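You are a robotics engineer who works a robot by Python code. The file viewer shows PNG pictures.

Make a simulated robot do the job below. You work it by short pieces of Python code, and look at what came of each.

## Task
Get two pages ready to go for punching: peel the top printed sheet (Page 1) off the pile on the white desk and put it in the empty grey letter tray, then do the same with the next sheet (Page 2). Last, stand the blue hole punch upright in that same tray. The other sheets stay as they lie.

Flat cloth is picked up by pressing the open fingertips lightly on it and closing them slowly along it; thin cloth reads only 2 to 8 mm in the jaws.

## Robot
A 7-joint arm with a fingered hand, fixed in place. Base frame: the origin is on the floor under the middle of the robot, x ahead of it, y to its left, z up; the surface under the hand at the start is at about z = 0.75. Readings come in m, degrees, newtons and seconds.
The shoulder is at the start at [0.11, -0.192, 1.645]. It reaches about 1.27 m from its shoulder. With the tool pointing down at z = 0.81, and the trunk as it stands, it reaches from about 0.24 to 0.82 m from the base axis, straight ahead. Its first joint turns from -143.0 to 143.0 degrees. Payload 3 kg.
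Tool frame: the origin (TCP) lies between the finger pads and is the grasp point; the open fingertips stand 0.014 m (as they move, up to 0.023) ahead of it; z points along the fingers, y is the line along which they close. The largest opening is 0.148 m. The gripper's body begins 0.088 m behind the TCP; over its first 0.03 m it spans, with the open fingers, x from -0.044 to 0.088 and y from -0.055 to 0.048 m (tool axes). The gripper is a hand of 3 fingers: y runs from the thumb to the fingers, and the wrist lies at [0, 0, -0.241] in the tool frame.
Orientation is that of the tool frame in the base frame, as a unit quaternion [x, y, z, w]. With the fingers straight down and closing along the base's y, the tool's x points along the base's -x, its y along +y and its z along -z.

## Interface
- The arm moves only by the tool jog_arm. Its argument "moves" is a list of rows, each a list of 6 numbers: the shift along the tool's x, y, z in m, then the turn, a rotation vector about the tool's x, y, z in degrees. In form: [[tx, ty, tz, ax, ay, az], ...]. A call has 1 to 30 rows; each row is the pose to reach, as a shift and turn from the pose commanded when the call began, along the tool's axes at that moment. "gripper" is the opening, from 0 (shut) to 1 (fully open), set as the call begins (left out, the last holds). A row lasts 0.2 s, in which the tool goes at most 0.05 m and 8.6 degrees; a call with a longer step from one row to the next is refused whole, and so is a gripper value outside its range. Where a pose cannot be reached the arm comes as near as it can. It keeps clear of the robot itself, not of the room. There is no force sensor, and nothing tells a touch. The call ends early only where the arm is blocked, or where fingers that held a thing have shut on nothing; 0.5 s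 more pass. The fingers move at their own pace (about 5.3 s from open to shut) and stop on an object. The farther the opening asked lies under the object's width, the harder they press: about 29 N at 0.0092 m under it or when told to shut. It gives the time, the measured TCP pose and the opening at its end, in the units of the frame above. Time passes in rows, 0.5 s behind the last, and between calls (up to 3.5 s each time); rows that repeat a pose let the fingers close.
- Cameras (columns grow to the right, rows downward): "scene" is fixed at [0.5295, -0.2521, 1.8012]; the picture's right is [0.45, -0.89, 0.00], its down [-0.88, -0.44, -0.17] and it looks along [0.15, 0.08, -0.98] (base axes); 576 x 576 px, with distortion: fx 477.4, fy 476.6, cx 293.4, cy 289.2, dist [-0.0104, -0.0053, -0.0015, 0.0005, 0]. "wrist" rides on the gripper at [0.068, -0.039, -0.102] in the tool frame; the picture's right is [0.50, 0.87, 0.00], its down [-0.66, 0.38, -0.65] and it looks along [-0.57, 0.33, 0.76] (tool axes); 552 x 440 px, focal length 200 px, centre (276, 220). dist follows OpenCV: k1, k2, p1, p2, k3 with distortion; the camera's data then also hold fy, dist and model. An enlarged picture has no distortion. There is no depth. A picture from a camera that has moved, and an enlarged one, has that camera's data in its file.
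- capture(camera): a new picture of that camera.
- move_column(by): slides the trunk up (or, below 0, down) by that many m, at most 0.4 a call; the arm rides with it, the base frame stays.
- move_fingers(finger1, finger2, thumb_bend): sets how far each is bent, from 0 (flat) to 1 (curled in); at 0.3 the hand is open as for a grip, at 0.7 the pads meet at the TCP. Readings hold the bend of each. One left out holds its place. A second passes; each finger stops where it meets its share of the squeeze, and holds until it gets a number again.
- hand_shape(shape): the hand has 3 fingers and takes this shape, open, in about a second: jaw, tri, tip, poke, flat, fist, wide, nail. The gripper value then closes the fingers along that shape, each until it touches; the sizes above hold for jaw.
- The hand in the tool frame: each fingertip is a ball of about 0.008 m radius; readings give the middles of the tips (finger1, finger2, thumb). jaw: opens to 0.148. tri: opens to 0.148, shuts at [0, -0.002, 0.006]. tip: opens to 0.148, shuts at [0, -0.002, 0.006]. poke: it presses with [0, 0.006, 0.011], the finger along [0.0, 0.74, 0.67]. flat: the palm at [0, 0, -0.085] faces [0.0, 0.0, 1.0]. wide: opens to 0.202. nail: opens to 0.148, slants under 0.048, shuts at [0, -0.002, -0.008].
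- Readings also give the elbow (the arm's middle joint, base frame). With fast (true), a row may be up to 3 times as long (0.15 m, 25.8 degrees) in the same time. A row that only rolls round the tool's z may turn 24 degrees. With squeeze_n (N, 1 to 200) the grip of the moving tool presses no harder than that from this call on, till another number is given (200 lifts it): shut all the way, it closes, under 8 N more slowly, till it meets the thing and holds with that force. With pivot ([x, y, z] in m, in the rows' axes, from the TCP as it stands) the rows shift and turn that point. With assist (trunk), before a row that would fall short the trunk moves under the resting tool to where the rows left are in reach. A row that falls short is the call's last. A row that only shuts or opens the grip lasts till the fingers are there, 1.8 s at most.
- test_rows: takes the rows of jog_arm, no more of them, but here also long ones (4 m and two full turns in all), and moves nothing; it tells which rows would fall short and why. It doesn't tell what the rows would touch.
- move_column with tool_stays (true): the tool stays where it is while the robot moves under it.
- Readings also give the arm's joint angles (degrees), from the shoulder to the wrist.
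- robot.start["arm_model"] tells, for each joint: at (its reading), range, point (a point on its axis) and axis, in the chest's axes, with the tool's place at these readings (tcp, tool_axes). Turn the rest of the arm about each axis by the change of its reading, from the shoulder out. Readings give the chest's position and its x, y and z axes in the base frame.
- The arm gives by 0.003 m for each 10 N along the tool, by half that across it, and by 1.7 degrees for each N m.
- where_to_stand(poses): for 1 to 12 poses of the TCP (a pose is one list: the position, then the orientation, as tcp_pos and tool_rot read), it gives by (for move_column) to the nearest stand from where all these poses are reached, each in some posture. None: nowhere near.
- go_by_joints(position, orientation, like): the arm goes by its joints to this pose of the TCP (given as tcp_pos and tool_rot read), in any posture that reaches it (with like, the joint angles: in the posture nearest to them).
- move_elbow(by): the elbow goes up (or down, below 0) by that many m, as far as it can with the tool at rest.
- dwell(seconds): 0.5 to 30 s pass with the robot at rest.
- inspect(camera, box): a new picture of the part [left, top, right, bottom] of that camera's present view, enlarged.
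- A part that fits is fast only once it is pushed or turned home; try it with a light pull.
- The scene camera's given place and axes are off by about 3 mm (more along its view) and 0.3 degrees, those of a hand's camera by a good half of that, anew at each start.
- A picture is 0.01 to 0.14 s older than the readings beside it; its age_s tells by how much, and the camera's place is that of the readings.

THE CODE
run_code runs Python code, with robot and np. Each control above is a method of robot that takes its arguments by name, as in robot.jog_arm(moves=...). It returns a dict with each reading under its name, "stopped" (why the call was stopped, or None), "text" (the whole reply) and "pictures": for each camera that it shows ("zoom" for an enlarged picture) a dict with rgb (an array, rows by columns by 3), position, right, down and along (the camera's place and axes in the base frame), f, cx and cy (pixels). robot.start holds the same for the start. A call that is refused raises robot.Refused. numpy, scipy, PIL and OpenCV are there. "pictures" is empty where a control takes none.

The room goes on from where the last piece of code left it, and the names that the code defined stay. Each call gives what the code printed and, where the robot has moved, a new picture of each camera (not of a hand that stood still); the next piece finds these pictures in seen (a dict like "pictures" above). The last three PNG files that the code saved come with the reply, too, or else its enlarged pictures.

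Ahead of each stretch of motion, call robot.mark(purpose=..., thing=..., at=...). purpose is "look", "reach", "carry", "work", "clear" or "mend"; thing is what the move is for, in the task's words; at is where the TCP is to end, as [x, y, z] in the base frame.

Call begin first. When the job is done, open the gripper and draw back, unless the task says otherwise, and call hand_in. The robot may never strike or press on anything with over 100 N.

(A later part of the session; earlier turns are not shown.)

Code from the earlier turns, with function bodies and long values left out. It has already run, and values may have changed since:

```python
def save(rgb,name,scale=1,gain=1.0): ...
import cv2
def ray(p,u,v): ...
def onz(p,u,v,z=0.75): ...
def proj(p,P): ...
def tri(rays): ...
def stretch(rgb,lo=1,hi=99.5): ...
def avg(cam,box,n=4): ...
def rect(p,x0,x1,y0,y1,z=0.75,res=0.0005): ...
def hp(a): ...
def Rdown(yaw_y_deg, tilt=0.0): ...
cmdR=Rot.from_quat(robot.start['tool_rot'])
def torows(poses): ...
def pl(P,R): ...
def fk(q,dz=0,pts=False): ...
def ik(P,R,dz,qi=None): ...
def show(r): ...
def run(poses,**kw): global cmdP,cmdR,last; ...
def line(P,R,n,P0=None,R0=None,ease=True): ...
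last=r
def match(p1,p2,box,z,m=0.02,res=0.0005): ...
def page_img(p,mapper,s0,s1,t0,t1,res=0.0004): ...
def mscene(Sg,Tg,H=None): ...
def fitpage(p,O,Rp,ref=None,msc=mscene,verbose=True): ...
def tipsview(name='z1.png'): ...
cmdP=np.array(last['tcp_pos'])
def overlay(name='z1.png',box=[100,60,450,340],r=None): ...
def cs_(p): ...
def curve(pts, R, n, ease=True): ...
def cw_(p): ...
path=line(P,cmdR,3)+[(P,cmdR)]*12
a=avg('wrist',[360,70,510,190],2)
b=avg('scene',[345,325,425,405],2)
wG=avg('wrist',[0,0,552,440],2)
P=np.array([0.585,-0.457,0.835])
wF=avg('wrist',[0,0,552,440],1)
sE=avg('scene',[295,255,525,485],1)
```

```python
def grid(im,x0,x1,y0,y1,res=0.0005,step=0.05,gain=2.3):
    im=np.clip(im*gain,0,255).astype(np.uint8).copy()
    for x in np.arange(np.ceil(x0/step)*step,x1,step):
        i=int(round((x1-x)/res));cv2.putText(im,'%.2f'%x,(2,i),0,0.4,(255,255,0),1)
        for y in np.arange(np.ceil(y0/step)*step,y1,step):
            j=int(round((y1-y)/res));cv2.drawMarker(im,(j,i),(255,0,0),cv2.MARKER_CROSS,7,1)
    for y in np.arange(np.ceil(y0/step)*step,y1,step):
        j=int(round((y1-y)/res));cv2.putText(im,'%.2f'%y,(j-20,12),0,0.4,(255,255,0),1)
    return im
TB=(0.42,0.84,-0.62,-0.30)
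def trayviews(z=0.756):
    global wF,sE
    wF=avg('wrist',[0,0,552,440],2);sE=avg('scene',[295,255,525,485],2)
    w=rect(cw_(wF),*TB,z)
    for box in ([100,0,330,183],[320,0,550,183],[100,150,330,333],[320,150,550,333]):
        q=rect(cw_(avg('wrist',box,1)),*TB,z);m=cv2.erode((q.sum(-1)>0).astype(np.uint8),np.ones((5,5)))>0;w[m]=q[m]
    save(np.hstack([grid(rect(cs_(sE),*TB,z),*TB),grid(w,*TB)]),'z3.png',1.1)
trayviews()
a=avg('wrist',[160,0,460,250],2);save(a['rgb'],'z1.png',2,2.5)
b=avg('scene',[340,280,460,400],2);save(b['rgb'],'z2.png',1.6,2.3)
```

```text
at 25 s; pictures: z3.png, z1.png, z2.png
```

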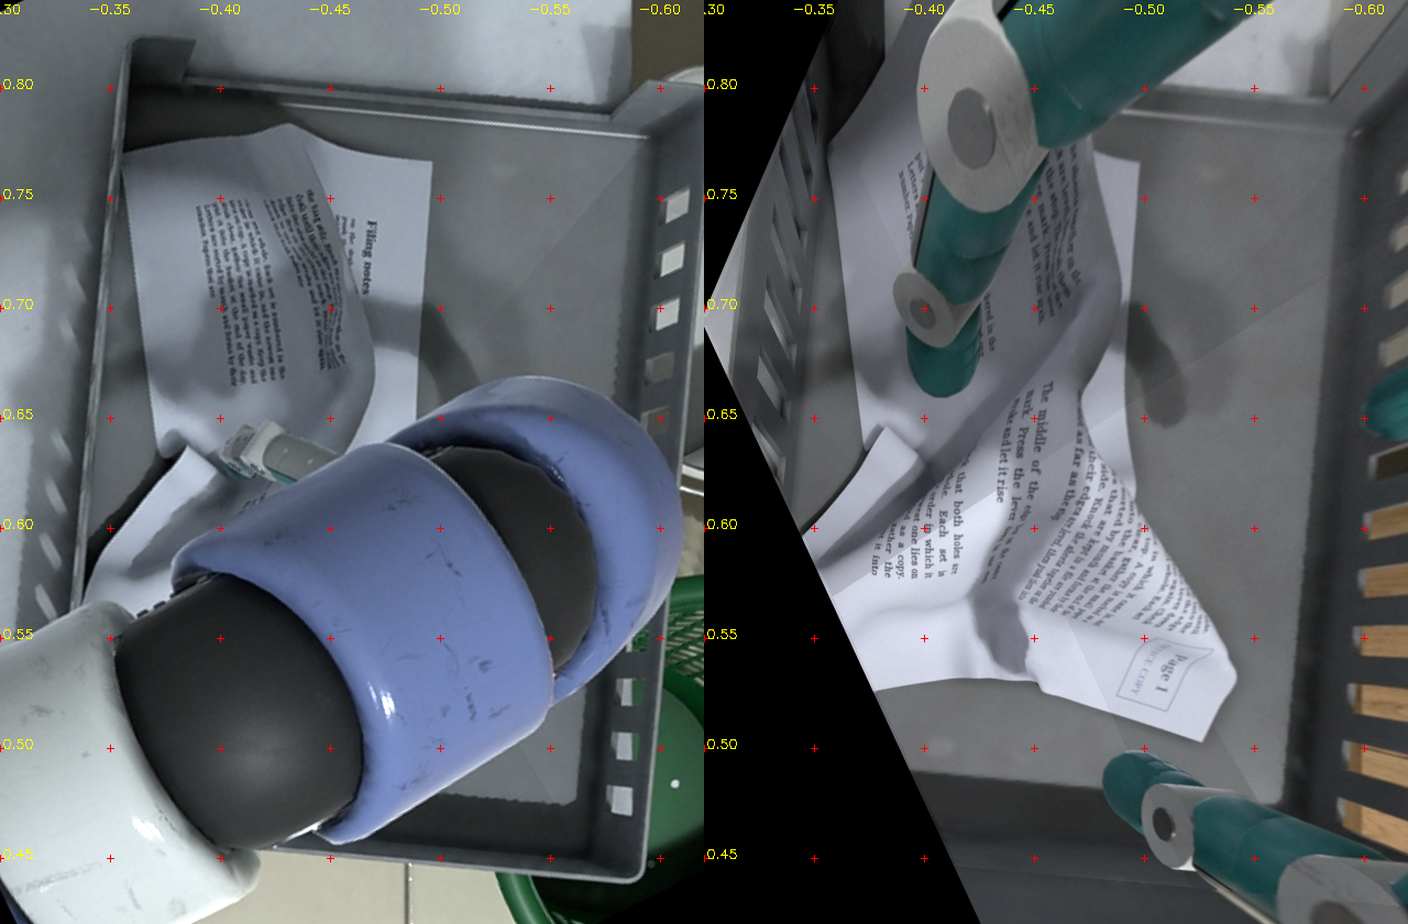

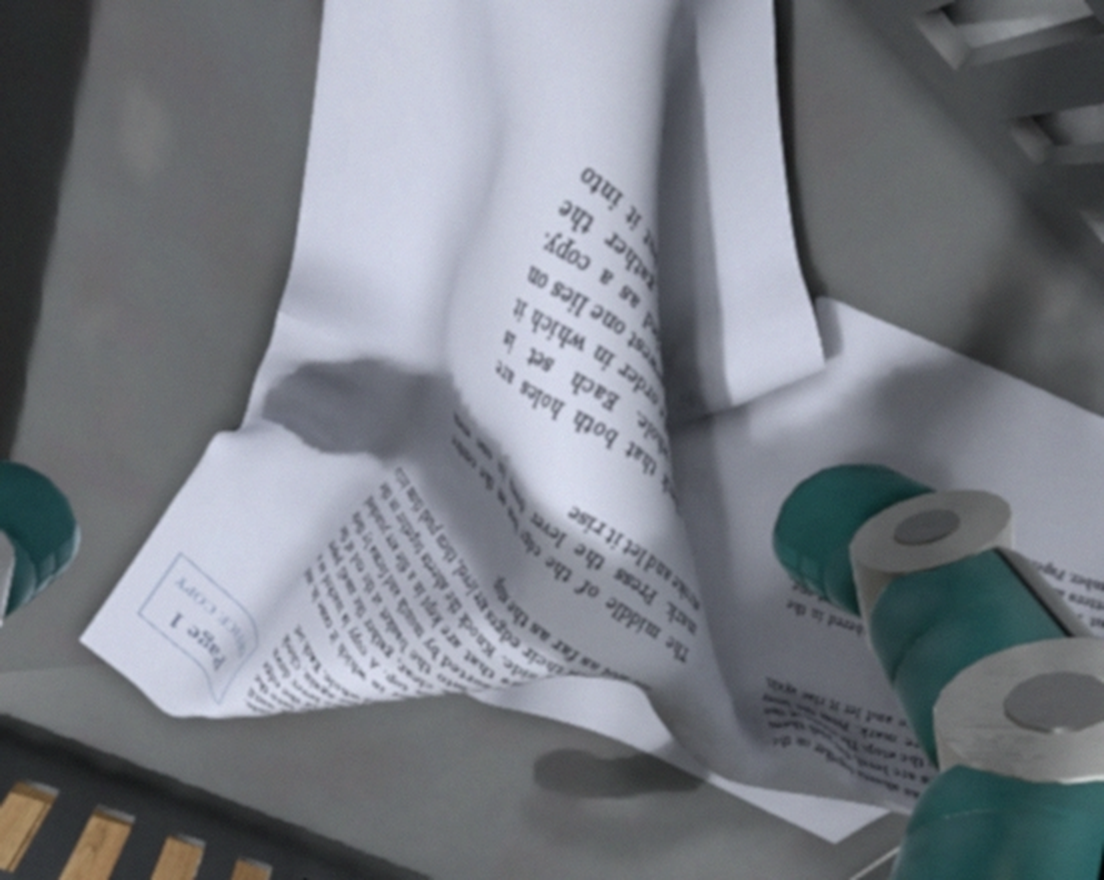

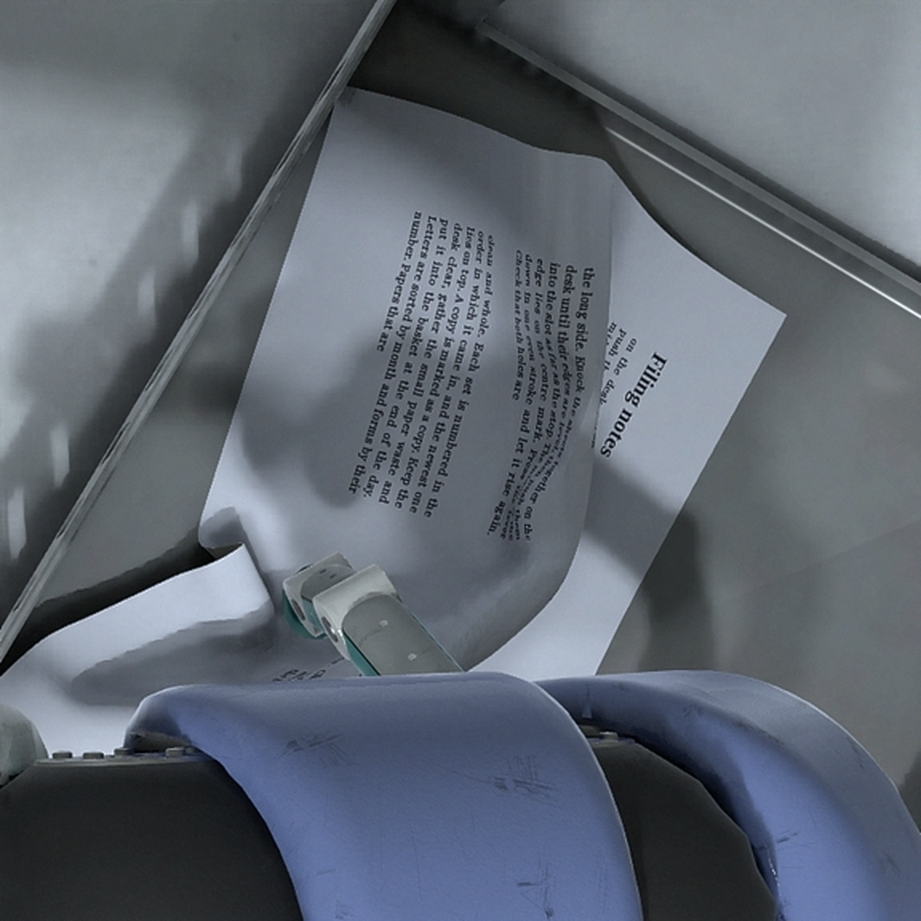

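```python
robot.mark(purpose='mend',thing='top printed sheet (Page 1)',at=[0.611,-0.429,0.766])
r=robot.hand_shape(shape='wide');last=r;show(r)
P=np.array([0.611,-0.429,0.795]);R=Rdown(-8)
path=curve([[0.59,-0.452,0.835],[0.611,-0.429,0.835],P],R,14)
r=run(path,gripper=0.49)
print(np.array(last['tcp_pos'])+cmdR.apply(last['fingertips']))
trayviews();overlay(box=[100,20,450,300])
```

```text
t 25.9 tcp [0.5841, -0.4557, 0.8349] err mm [-0.9  1.3 -0.1] rot err [-0.08 -0.08  0.31] grip 0.2004 bend [0.06, 0.06, 0.0] stopped None
   tips [[0.0942, 0.054, -0.0113], [-0.0943, 0.0536, -0.0109], [0.0, -0.1084, -0.0129]] q [48.4, 5.1, -31.4, 25.8, -66.6, -36.8, -55.7] trunk [-0.663, 0.227]
t 29.1 tcp [0.6106, -0.4296, 0.7944] err mm [-0.4 -0.6 -0.6] rot err [-0.01 -0.16  0.03] grip 0.098 bend [0.44, 0.44, 0.44] stopped None
   tips [[0.0483, 0.029, 0.006], [-0.0496, 0.0293, 0.006], [0.0001, -0.0562, 0.0056]] q [48.4, 4.7, -29.7, 23.7, -60.8, -35.5, -45.0] trunk [-0.663, 0.227]
[[ 0.646  -0.3858  0.7884]
 [ 0.6327 -0.4828  0.7884]
 [ 0.555  -0.4217  0.7888]]
at 29 s; pictures: scene, wrist, z3.png, z1.png
```

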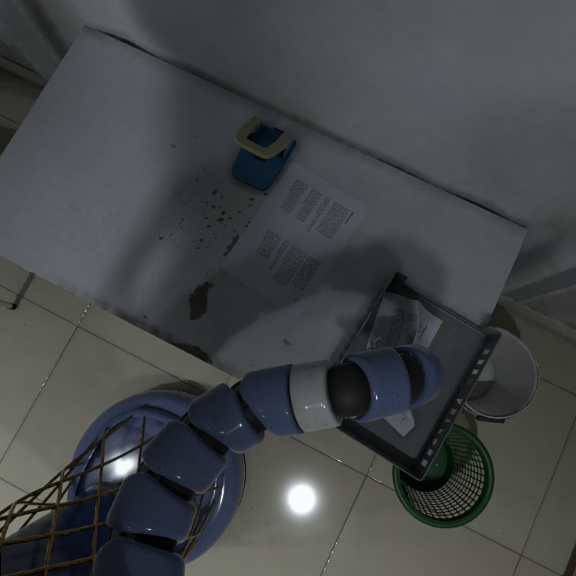

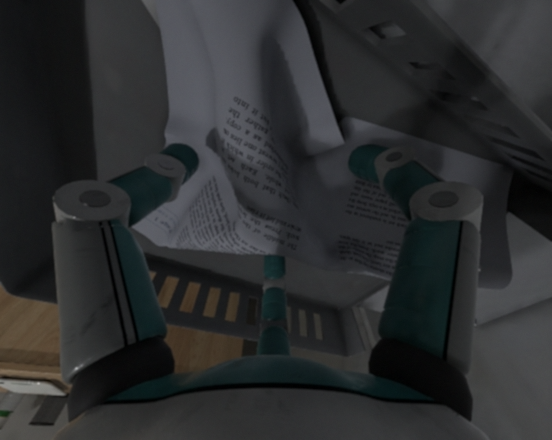

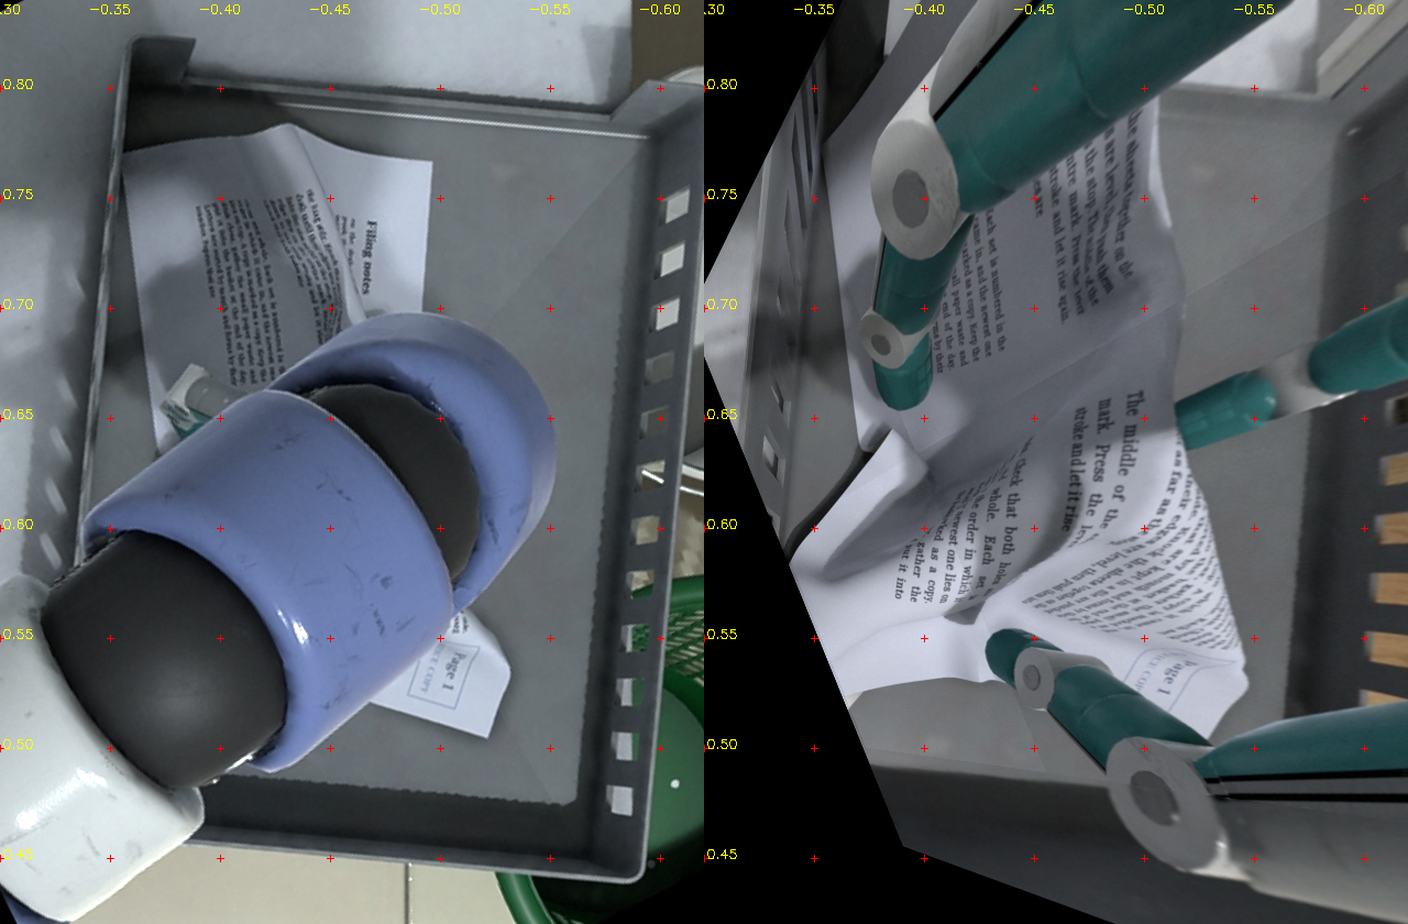

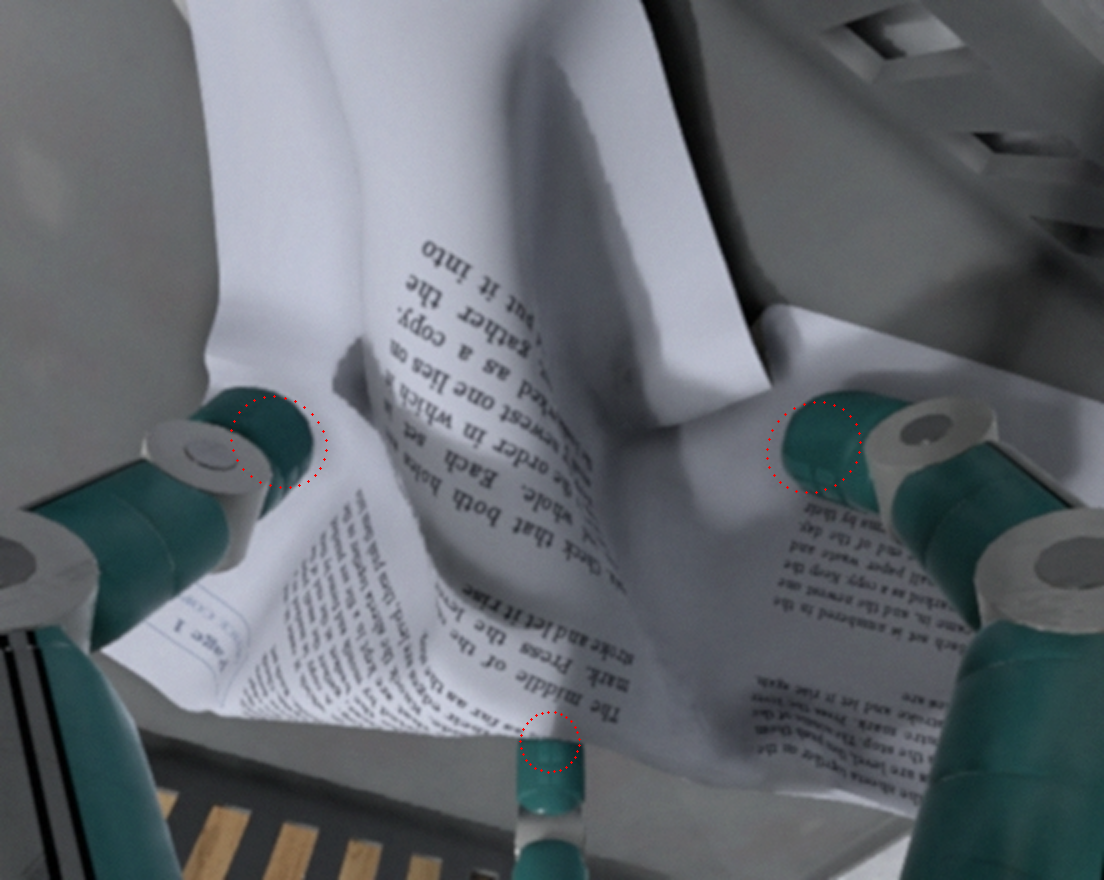

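```python
r=run(line([0.611,-0.4285,0.7658],cmdR,5))
r=run(line([0.605,-0.442,0.7658],Rdown(-9),8,ease=False),gripper=0.725)
trayviews();overlay(box=[50,0,500,360])
```

```text
t 30.6 tcp [0.6117, -0.4275, 0.7689] err mm [0.7 1.  3.1] rot err [-0.17 -0.15 -0.05] grip 0.0986 bend [0.44, 0.43, 0.44] stopped None
   tips [[0.0483, 0.029, 0.006], [-0.0499, 0.0288, 0.0064], [-0.0007, -0.0582, 0.0064]] q [50.5, 4.2, -29.1, 22.8, -58.3, -34.3, -43.5] trunk [-0.663, 0.227]
t 32.8 tcp [0.6059, -0.4408, 0.7679] err mm [0.9 1.2 2.1] rot err [-0.26 -0.22 -0.24] grip 0.1319 bend [0.35, 0.36, 0.34] stopped None
   tips [[0.0631, 0.0355, 0.0072], [-0.06, 0.0362, 0.0072], [-0.0004, -0.0746, 0.0077]] q [51.3, 4.4, -28.5, 22.9, -57.3, -34.5, -43.7] trunk [-0.663, 0.227]
at 33 s; pictures: scene, wrist, z3.png, z1.png
```

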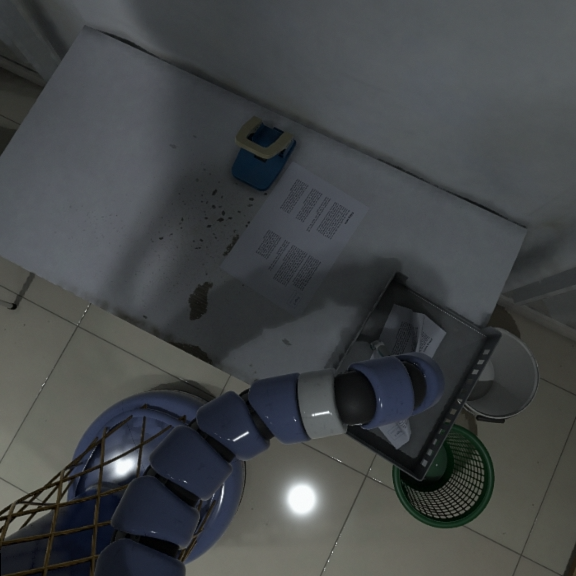

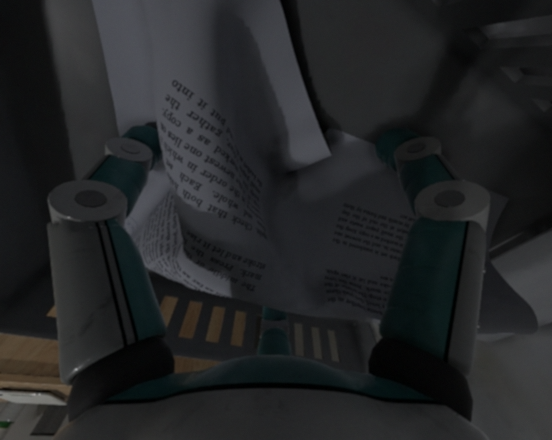

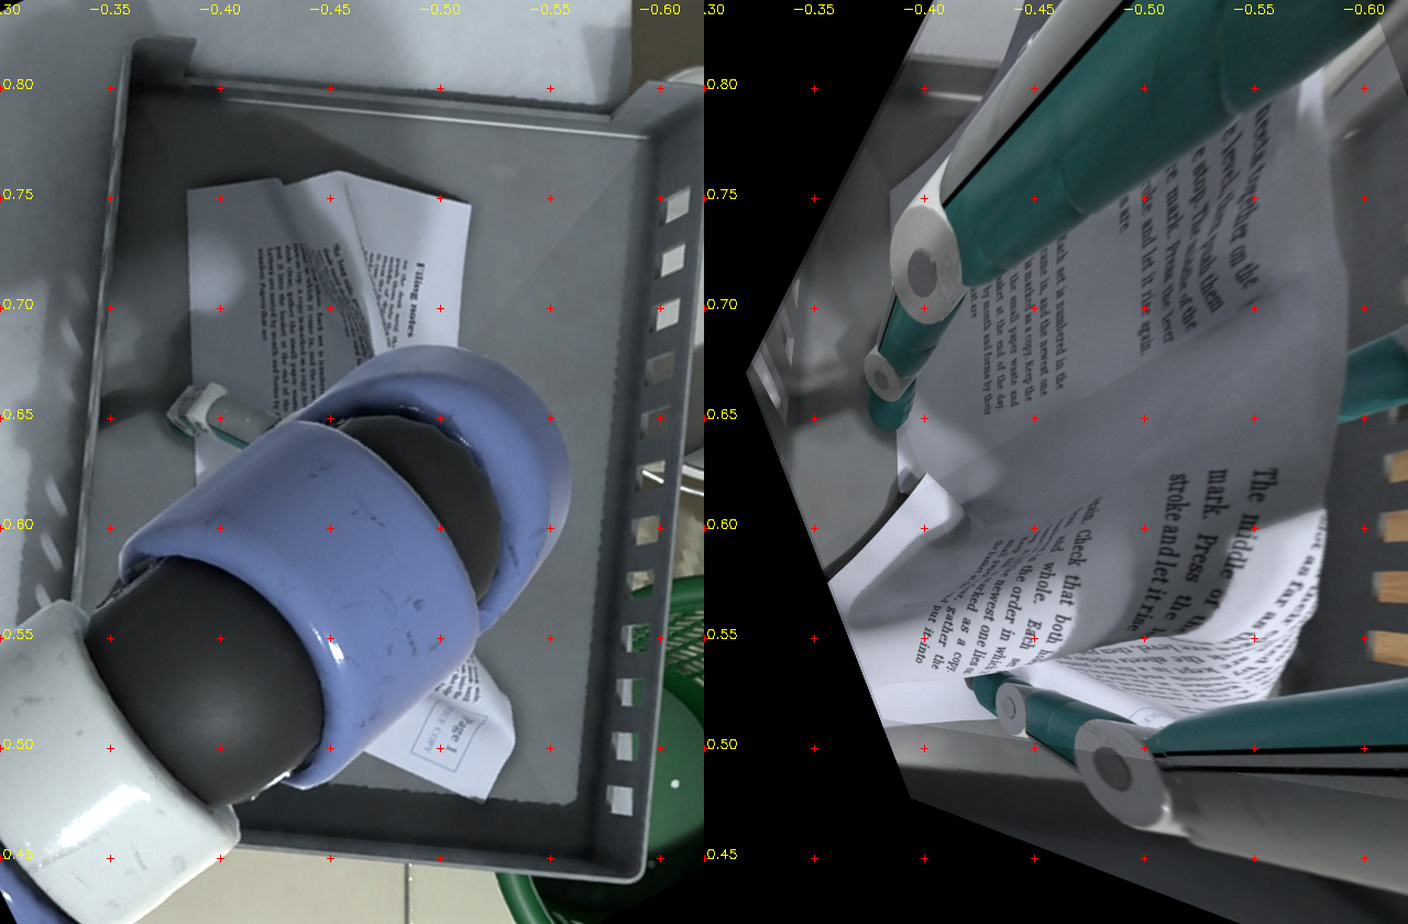

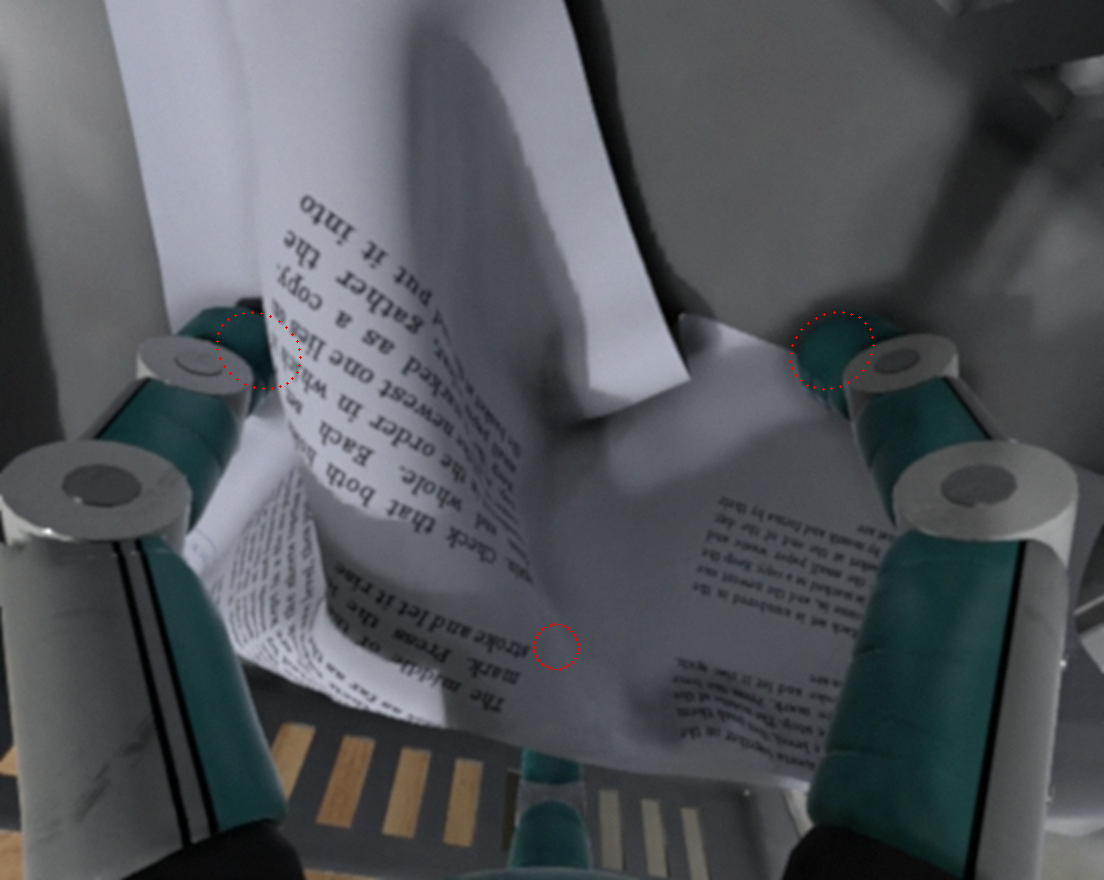

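```python
a=avg('wrist',[300,90,440,200],2);save(a['rgb'],'z1.png',1.8,3.5)
a=avg('wrist',[80,80,220,190],2);save(a['rgb'],'z2.png',1.8,3)
b=avg('scene',[350,295,460,405],2);save(b['rgb'],'z3.png',1.6,2.3)
```

```text
at 33 s; pictures: z1.png, z2.png, z3.png
```

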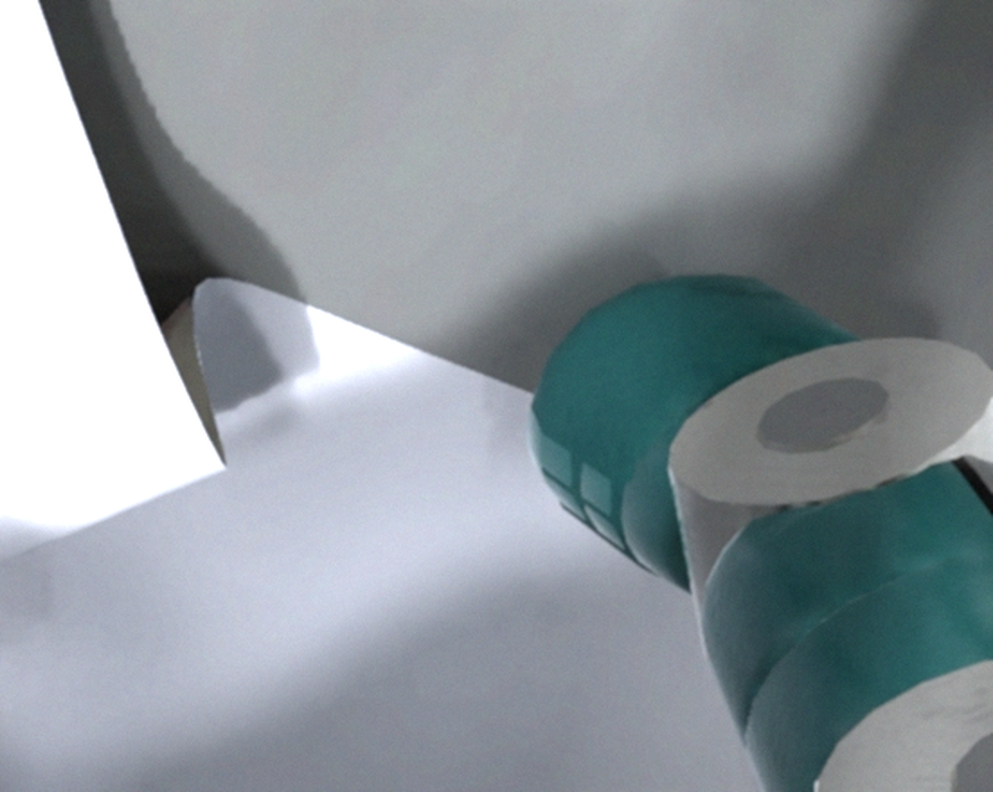

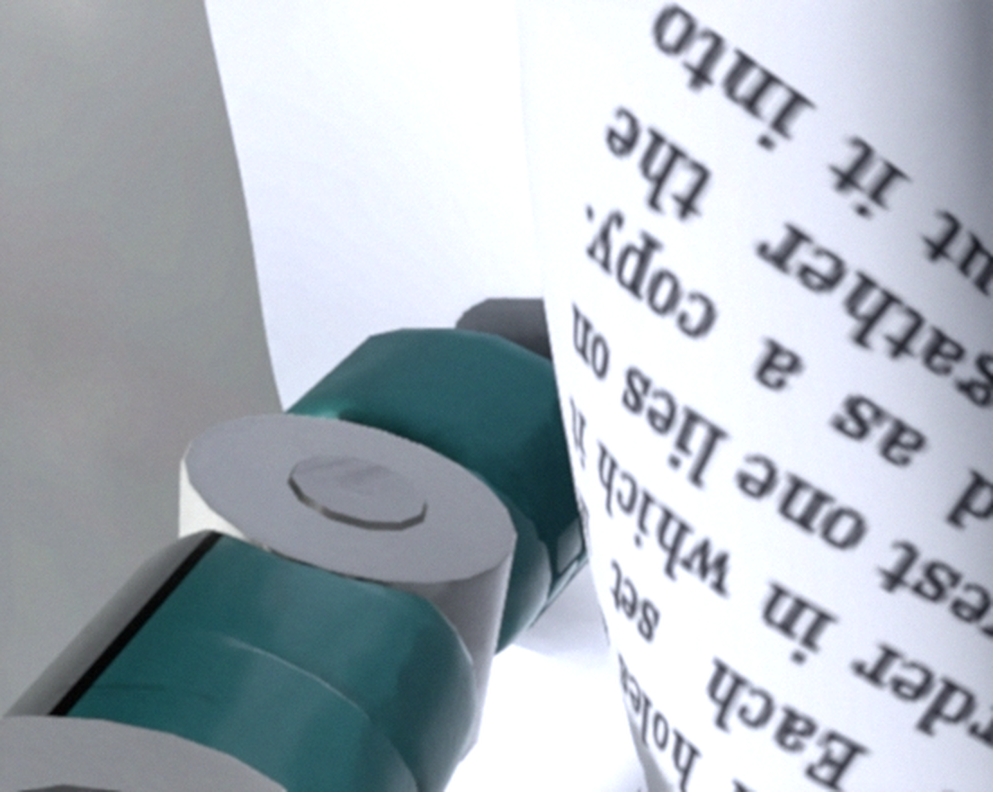

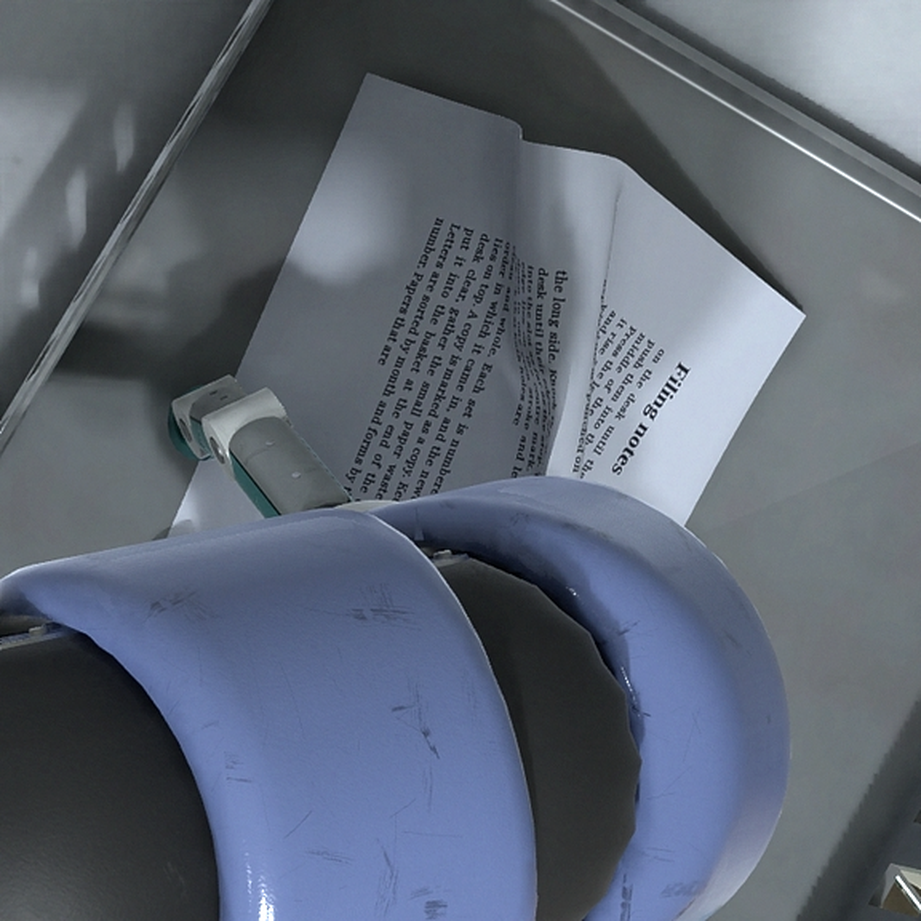

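```python
P=np.array([0.63,-0.27,0.85])
path=curve([cmdP+[0,0,0.06],cmdP+[0,0,0.10],[0.61,-0.42,0.865],P],cmdR,11)
print(robot.test_rows(moves=torows(path))['text']);print(np.array([p for p,_ in path]))
robot.mark(purpose='look',thing='top printed sheet (Page 1)',at=list(map(float,P)))
r=run(path)
sE=avg('scene',[325,290,485,450],3);save(sE['rgb'],'z1.png',1.9,2)
a=avg('wrist',[130,140,400,355],2);save(a['rgb'],'z2.png',2,2.5)
save(grid(rect(cs_(sE),*TB,0.754),*TB),'z3.png',1.3)
```

```text
every row is in reach
fingertips at the last pose, as now bent (base frame): [[0.675, -0.213, 0.843], [0.656, -0.336, 0.843], [0.556, -0.258, 0.843]]
[[ 0.605  -0.442   0.7776]
 [ 0.605  -0.4418  0.7938]
 [ 0.6052 -0.4409  0.8118]
 [ 0.6057 -0.438   0.8289]
 [ 0.6069 -0.4313  0.843 ]
 [ 0.609  -0.4184  0.8526]
 [ 0.6122 -0.3977  0.8574]
 [ 0.6164 -0.3687  0.858 ]
 [ 0.6213 -0.3338  0.856 ]
 [ 0.6262 -0.2983  0.8528]
 [ 0.63   -0.27    0.85  ]]
t 35.9 tcp [0.6309, -0.27, 0.8499] err mm [ 0.9  0.  -0.1] rot err [ 0.07 -0.09 -0.08] grip 0.1473 bend [0.3, 0.31, 0.3] stopped None
   tips [[0.0706, 0.0411, 0.0053], [-0.0696, 0.0414, 0.0064], [-0.0001, -0.0813, 0.0051]] q [24.6, 5.0, -32.1, 27.2, -70.2, -37.4, -34.0] trunk [-0.663, 0.227]
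at 36 s; pictures: scene, wrist, z1.png, z2.png, z3.png
```

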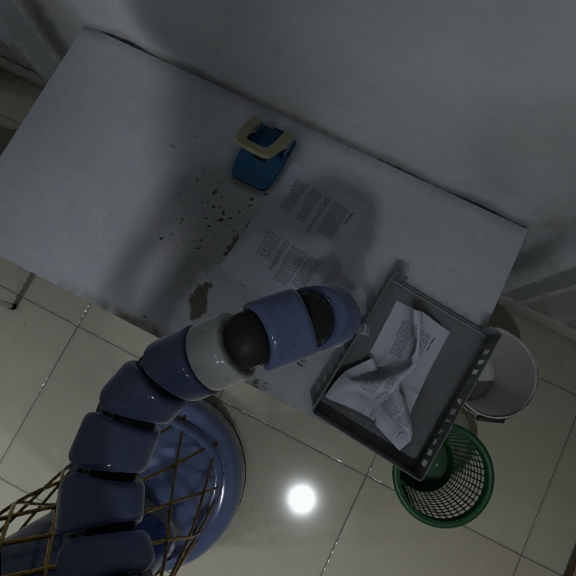

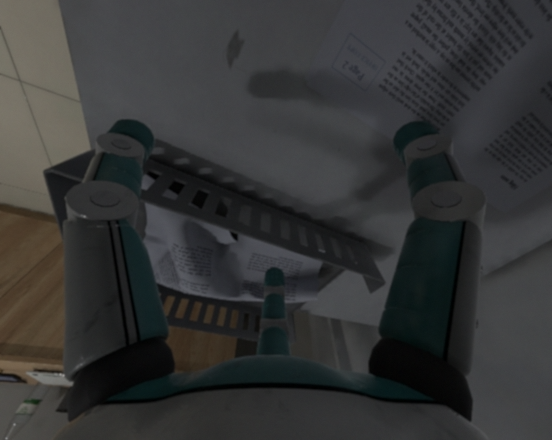

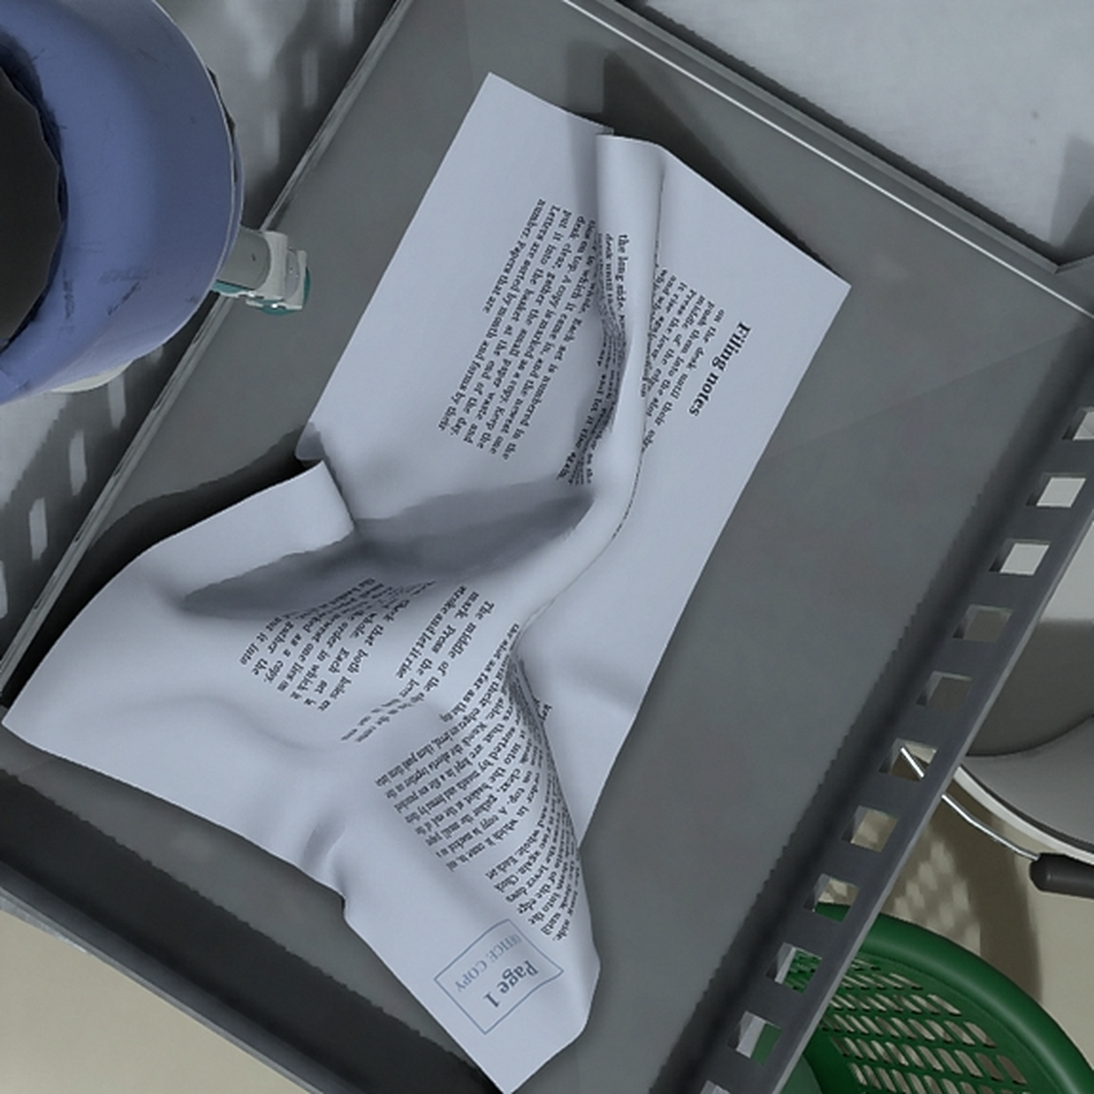

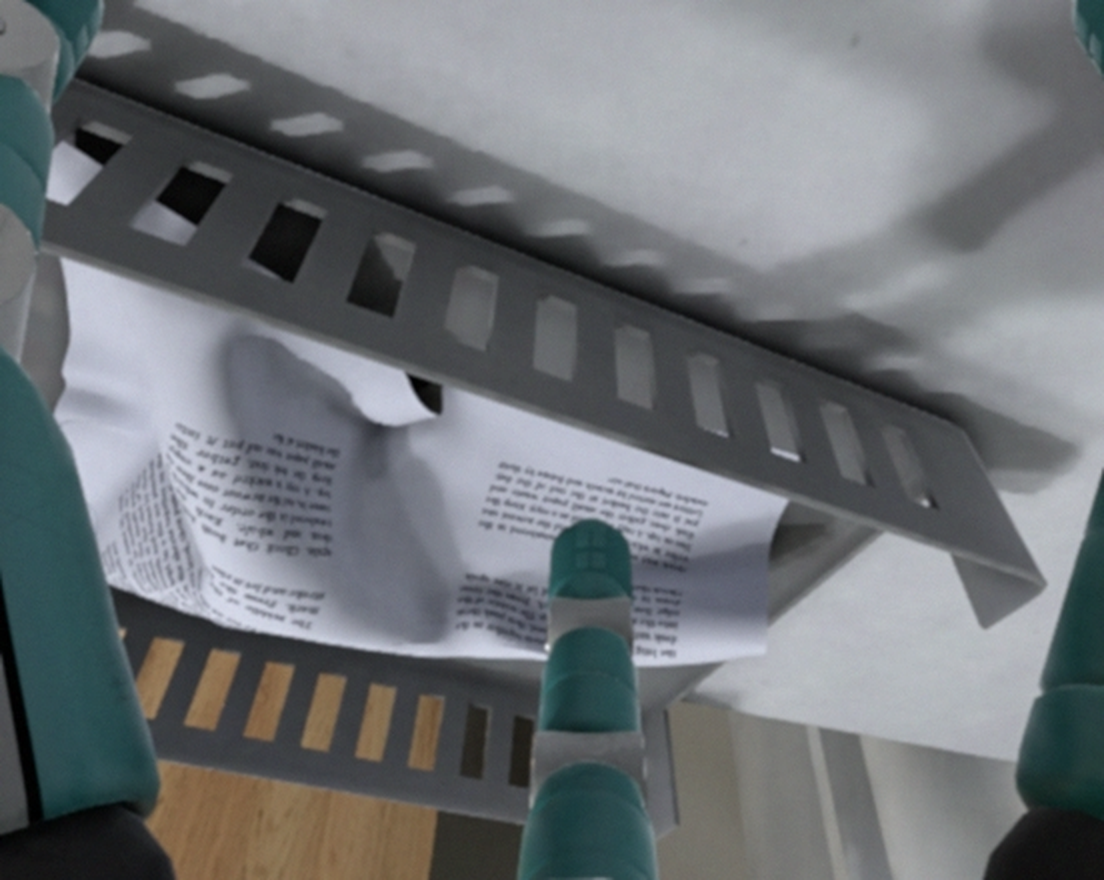

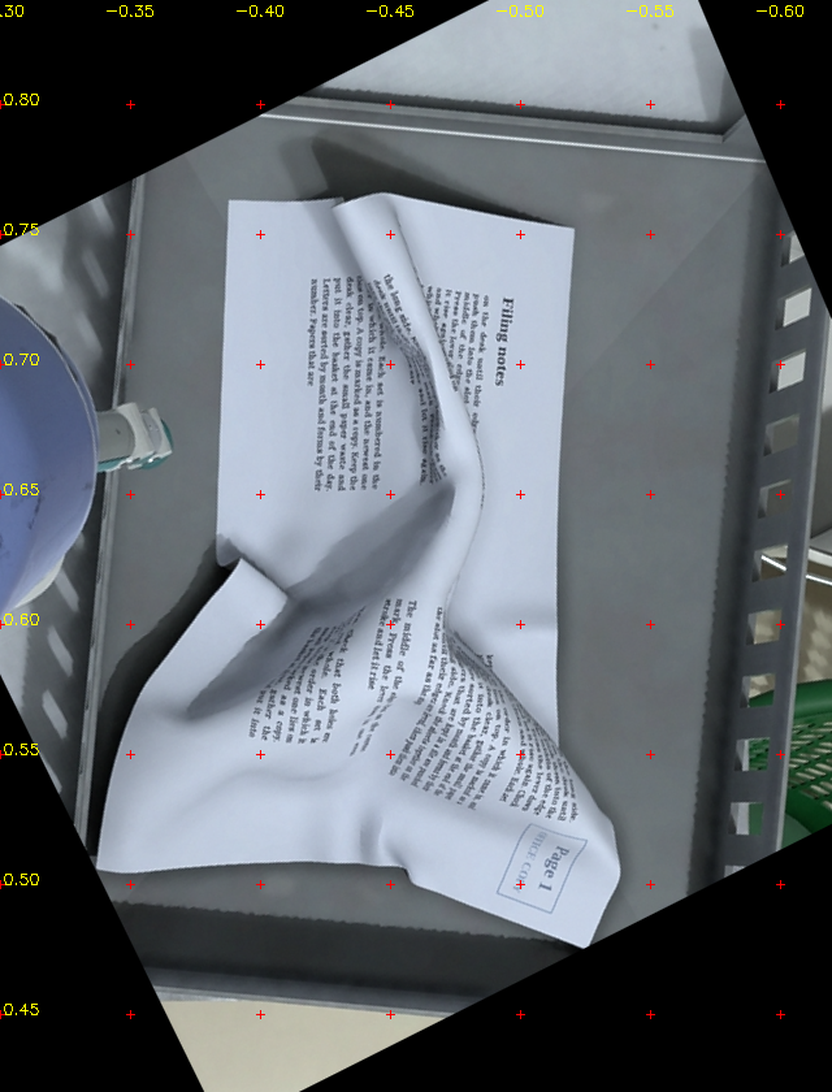

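```python
P=np.array([0.604,-0.452,0.7645]);R=Rdown(-6)
robot.mark(purpose='mend',thing='top printed sheet (Page 1)',at=list(map(float,P)))
r=robot.move_fingers(finger1=0.495,finger2=0.495,thumb_bend=0.33);last=r;show(r)
path=curve([[0.615,-0.38,0.855],[0.604,-0.452,0.865],[0.604,-0.452,0.85],[0.604,-0.452,0.84],[0.604,-0.452,0.785]],R,13)
print(np.array([p for p,_ in path]))
path+=line(P,R,5,P0=path[-1][0],R0=R)
r=run(path)
trayviews();overlay(box=[50,0,500,360])
```

```text
t 37.2 tcp [0.6309, -0.2699, 0.8499] err mm [ 0.9  0.1 -0.1] rot err [ 0.16 -0.01 -0.08] grip 0.1063 bend [0.4, 0.37, 0.34] stopped None
   tips [[0.0547, 0.031, 0.0086], [-0.0587, 0.0335, 0.0107], [-0.0001, -0.076, 0.0063]] q [24.7, 5.0, -32.1, 27.2, -70.1, -37.4, -34.0] trunk [-0.663, 0.227]
[[ 0.627  -0.2918  0.8511]
 [ 0.623  -0.3208  0.8527]
 [ 0.6185 -0.3526  0.8545]
 [ 0.6141 -0.3831  0.8558]
 [ 0.6104 -0.4088  0.8558]
 [ 0.6076 -0.428   0.8538]
 [ 0.6057 -0.4405  0.8494]
 [ 0.6047 -0.4474  0.8425]
 [ 0.6042 -0.4506  0.833 ]
 [ 0.604  -0.4517  0.8214]
 [ 0.604  -0.452   0.8084]
 [ 0.604  -0.452   0.7955]
 [ 0.604  -0.452   0.785 ]]
t 41.5 tcp [0.6045, -0.4504, 0.7677] err mm [0.5 1.6 3.2] rot err [-0.4   0.1   0.08] grip 0.0987 bend [0.49, 0.49, 0.33] stopped None
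   tips [[0.0415, 0.0241, 0.0062], [-0.0403, 0.0225, 0.0065], [-0.0005, -0.0828, 0.0054]] q [53.0, 4.5, -28.7, 22.7, -57.3, -34.5, -47.5] trunk [-0.663, 0.227]
at 41 s; pictures: scene, wrist, z3.png, z1.png
```

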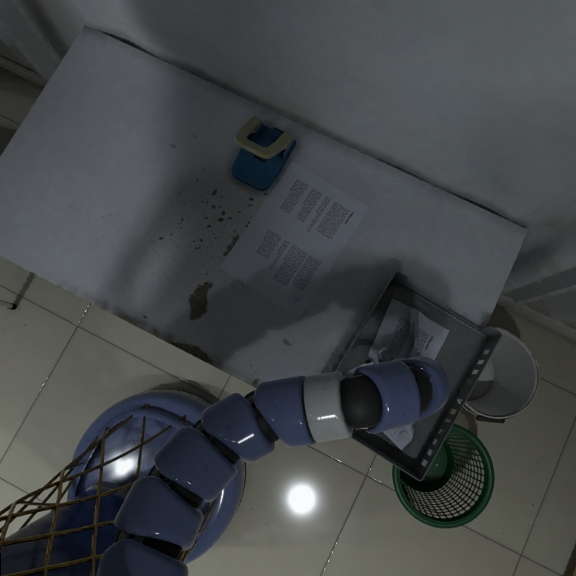

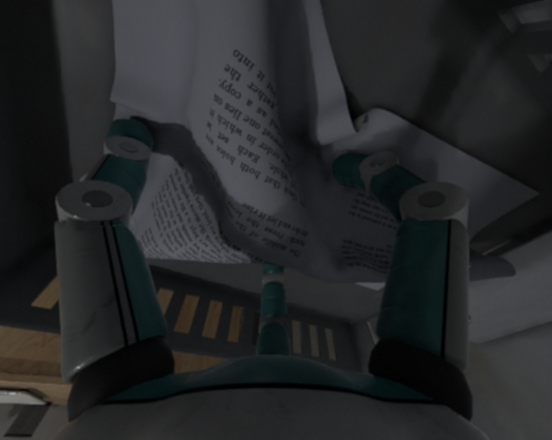

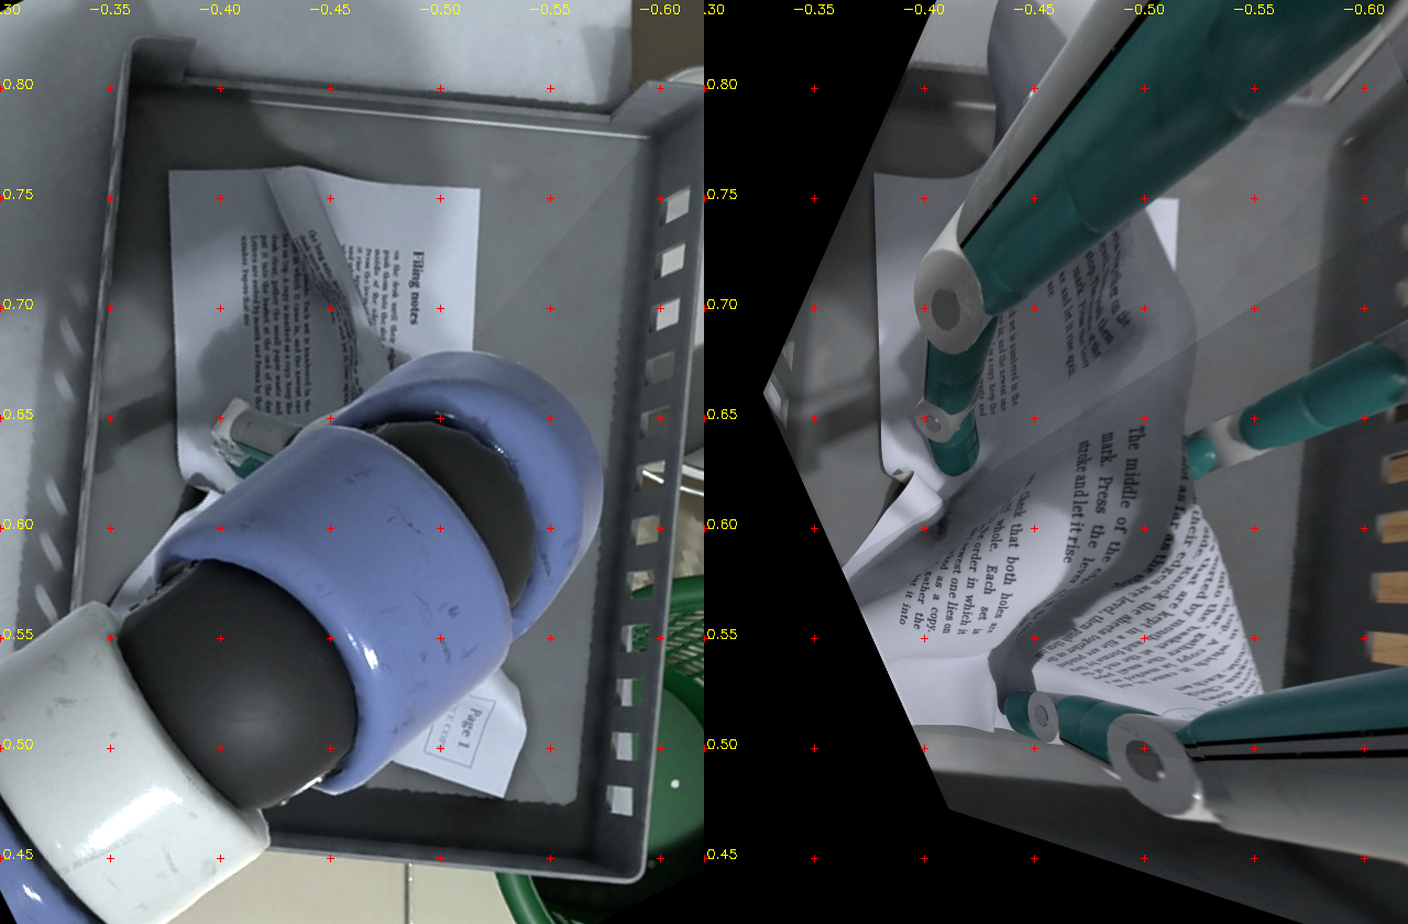

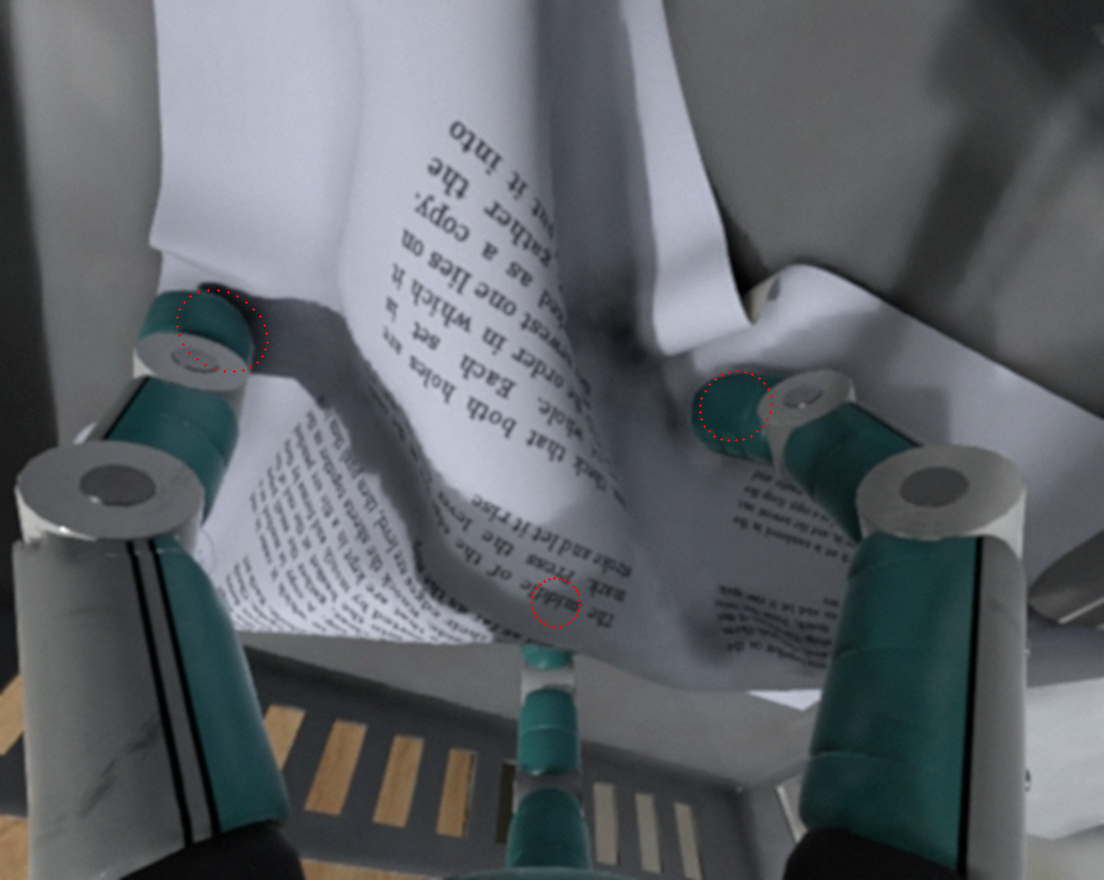

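```python
r=run([(cmdP,Rdown(-6,-0.5))],squeeze_n=200)
r=robot.move_fingers(finger1=0.3,finger2=0.3,thumb_bend=0.3);last=r;show(r)
r=robot.dwell(seconds=1.5);last=r;show(r)
trayviews();overlay(box=[50,0,500,360])
```

```text
t 42.3 tcp [0.6044, -0.4505, 0.768] err mm [0.4 1.5 3.5] rot err [-0.48 -0.11  0.16] grip 0.0955 bend [0.49, 0.49, 0.35] stopped None
   tips [[0.0402, 0.0232, 0.0063], [-0.0403, 0.0225, 0.0065], [-0.0002, -0.0796, 0.0054]] q [52.8, 4.3, -28.8, 22.8, -57.3, -34.3, -47.7] trunk [-0.663, 0.227]
t 44.3 tcp [0.6043, -0.4505, 0.7677] err mm [0.3 1.5 3.2] rot err [-0.56 -0.19  0.16] grip 0.1225 bend [0.34, 0.34, 0.3] stopped None
   tips [[0.0649, 0.037, 0.0085], [-0.063, 0.0385, 0.008], [-0.0004, -0.0851, 0.0067]] q [52.8, 4.3, -28.8, 22.8, -57.3, -34.3, -47.7] trunk [-0.663, 0.227]
t 46.4 tcp [0.6054, -0.4506, 0.7677] err mm [1.4 1.4 3.2] rot err [0.18 0.18 0.  ] grip 0.1248 bend [0.32, 0.32, 0.31] stopped None
   tips [[0.067, 0.0388, 0.0065], [-0.067, 0.0401, 0.0077], [-0.0002, -0.0829, 0.0053]] q [53.1, 4.5, -28.7, 22.6, -57.2, -34.5, -47.4] trunk [-0.663, 0.227]
at 46 s; pictures: scene, wrist, z3.png, z1.png
```

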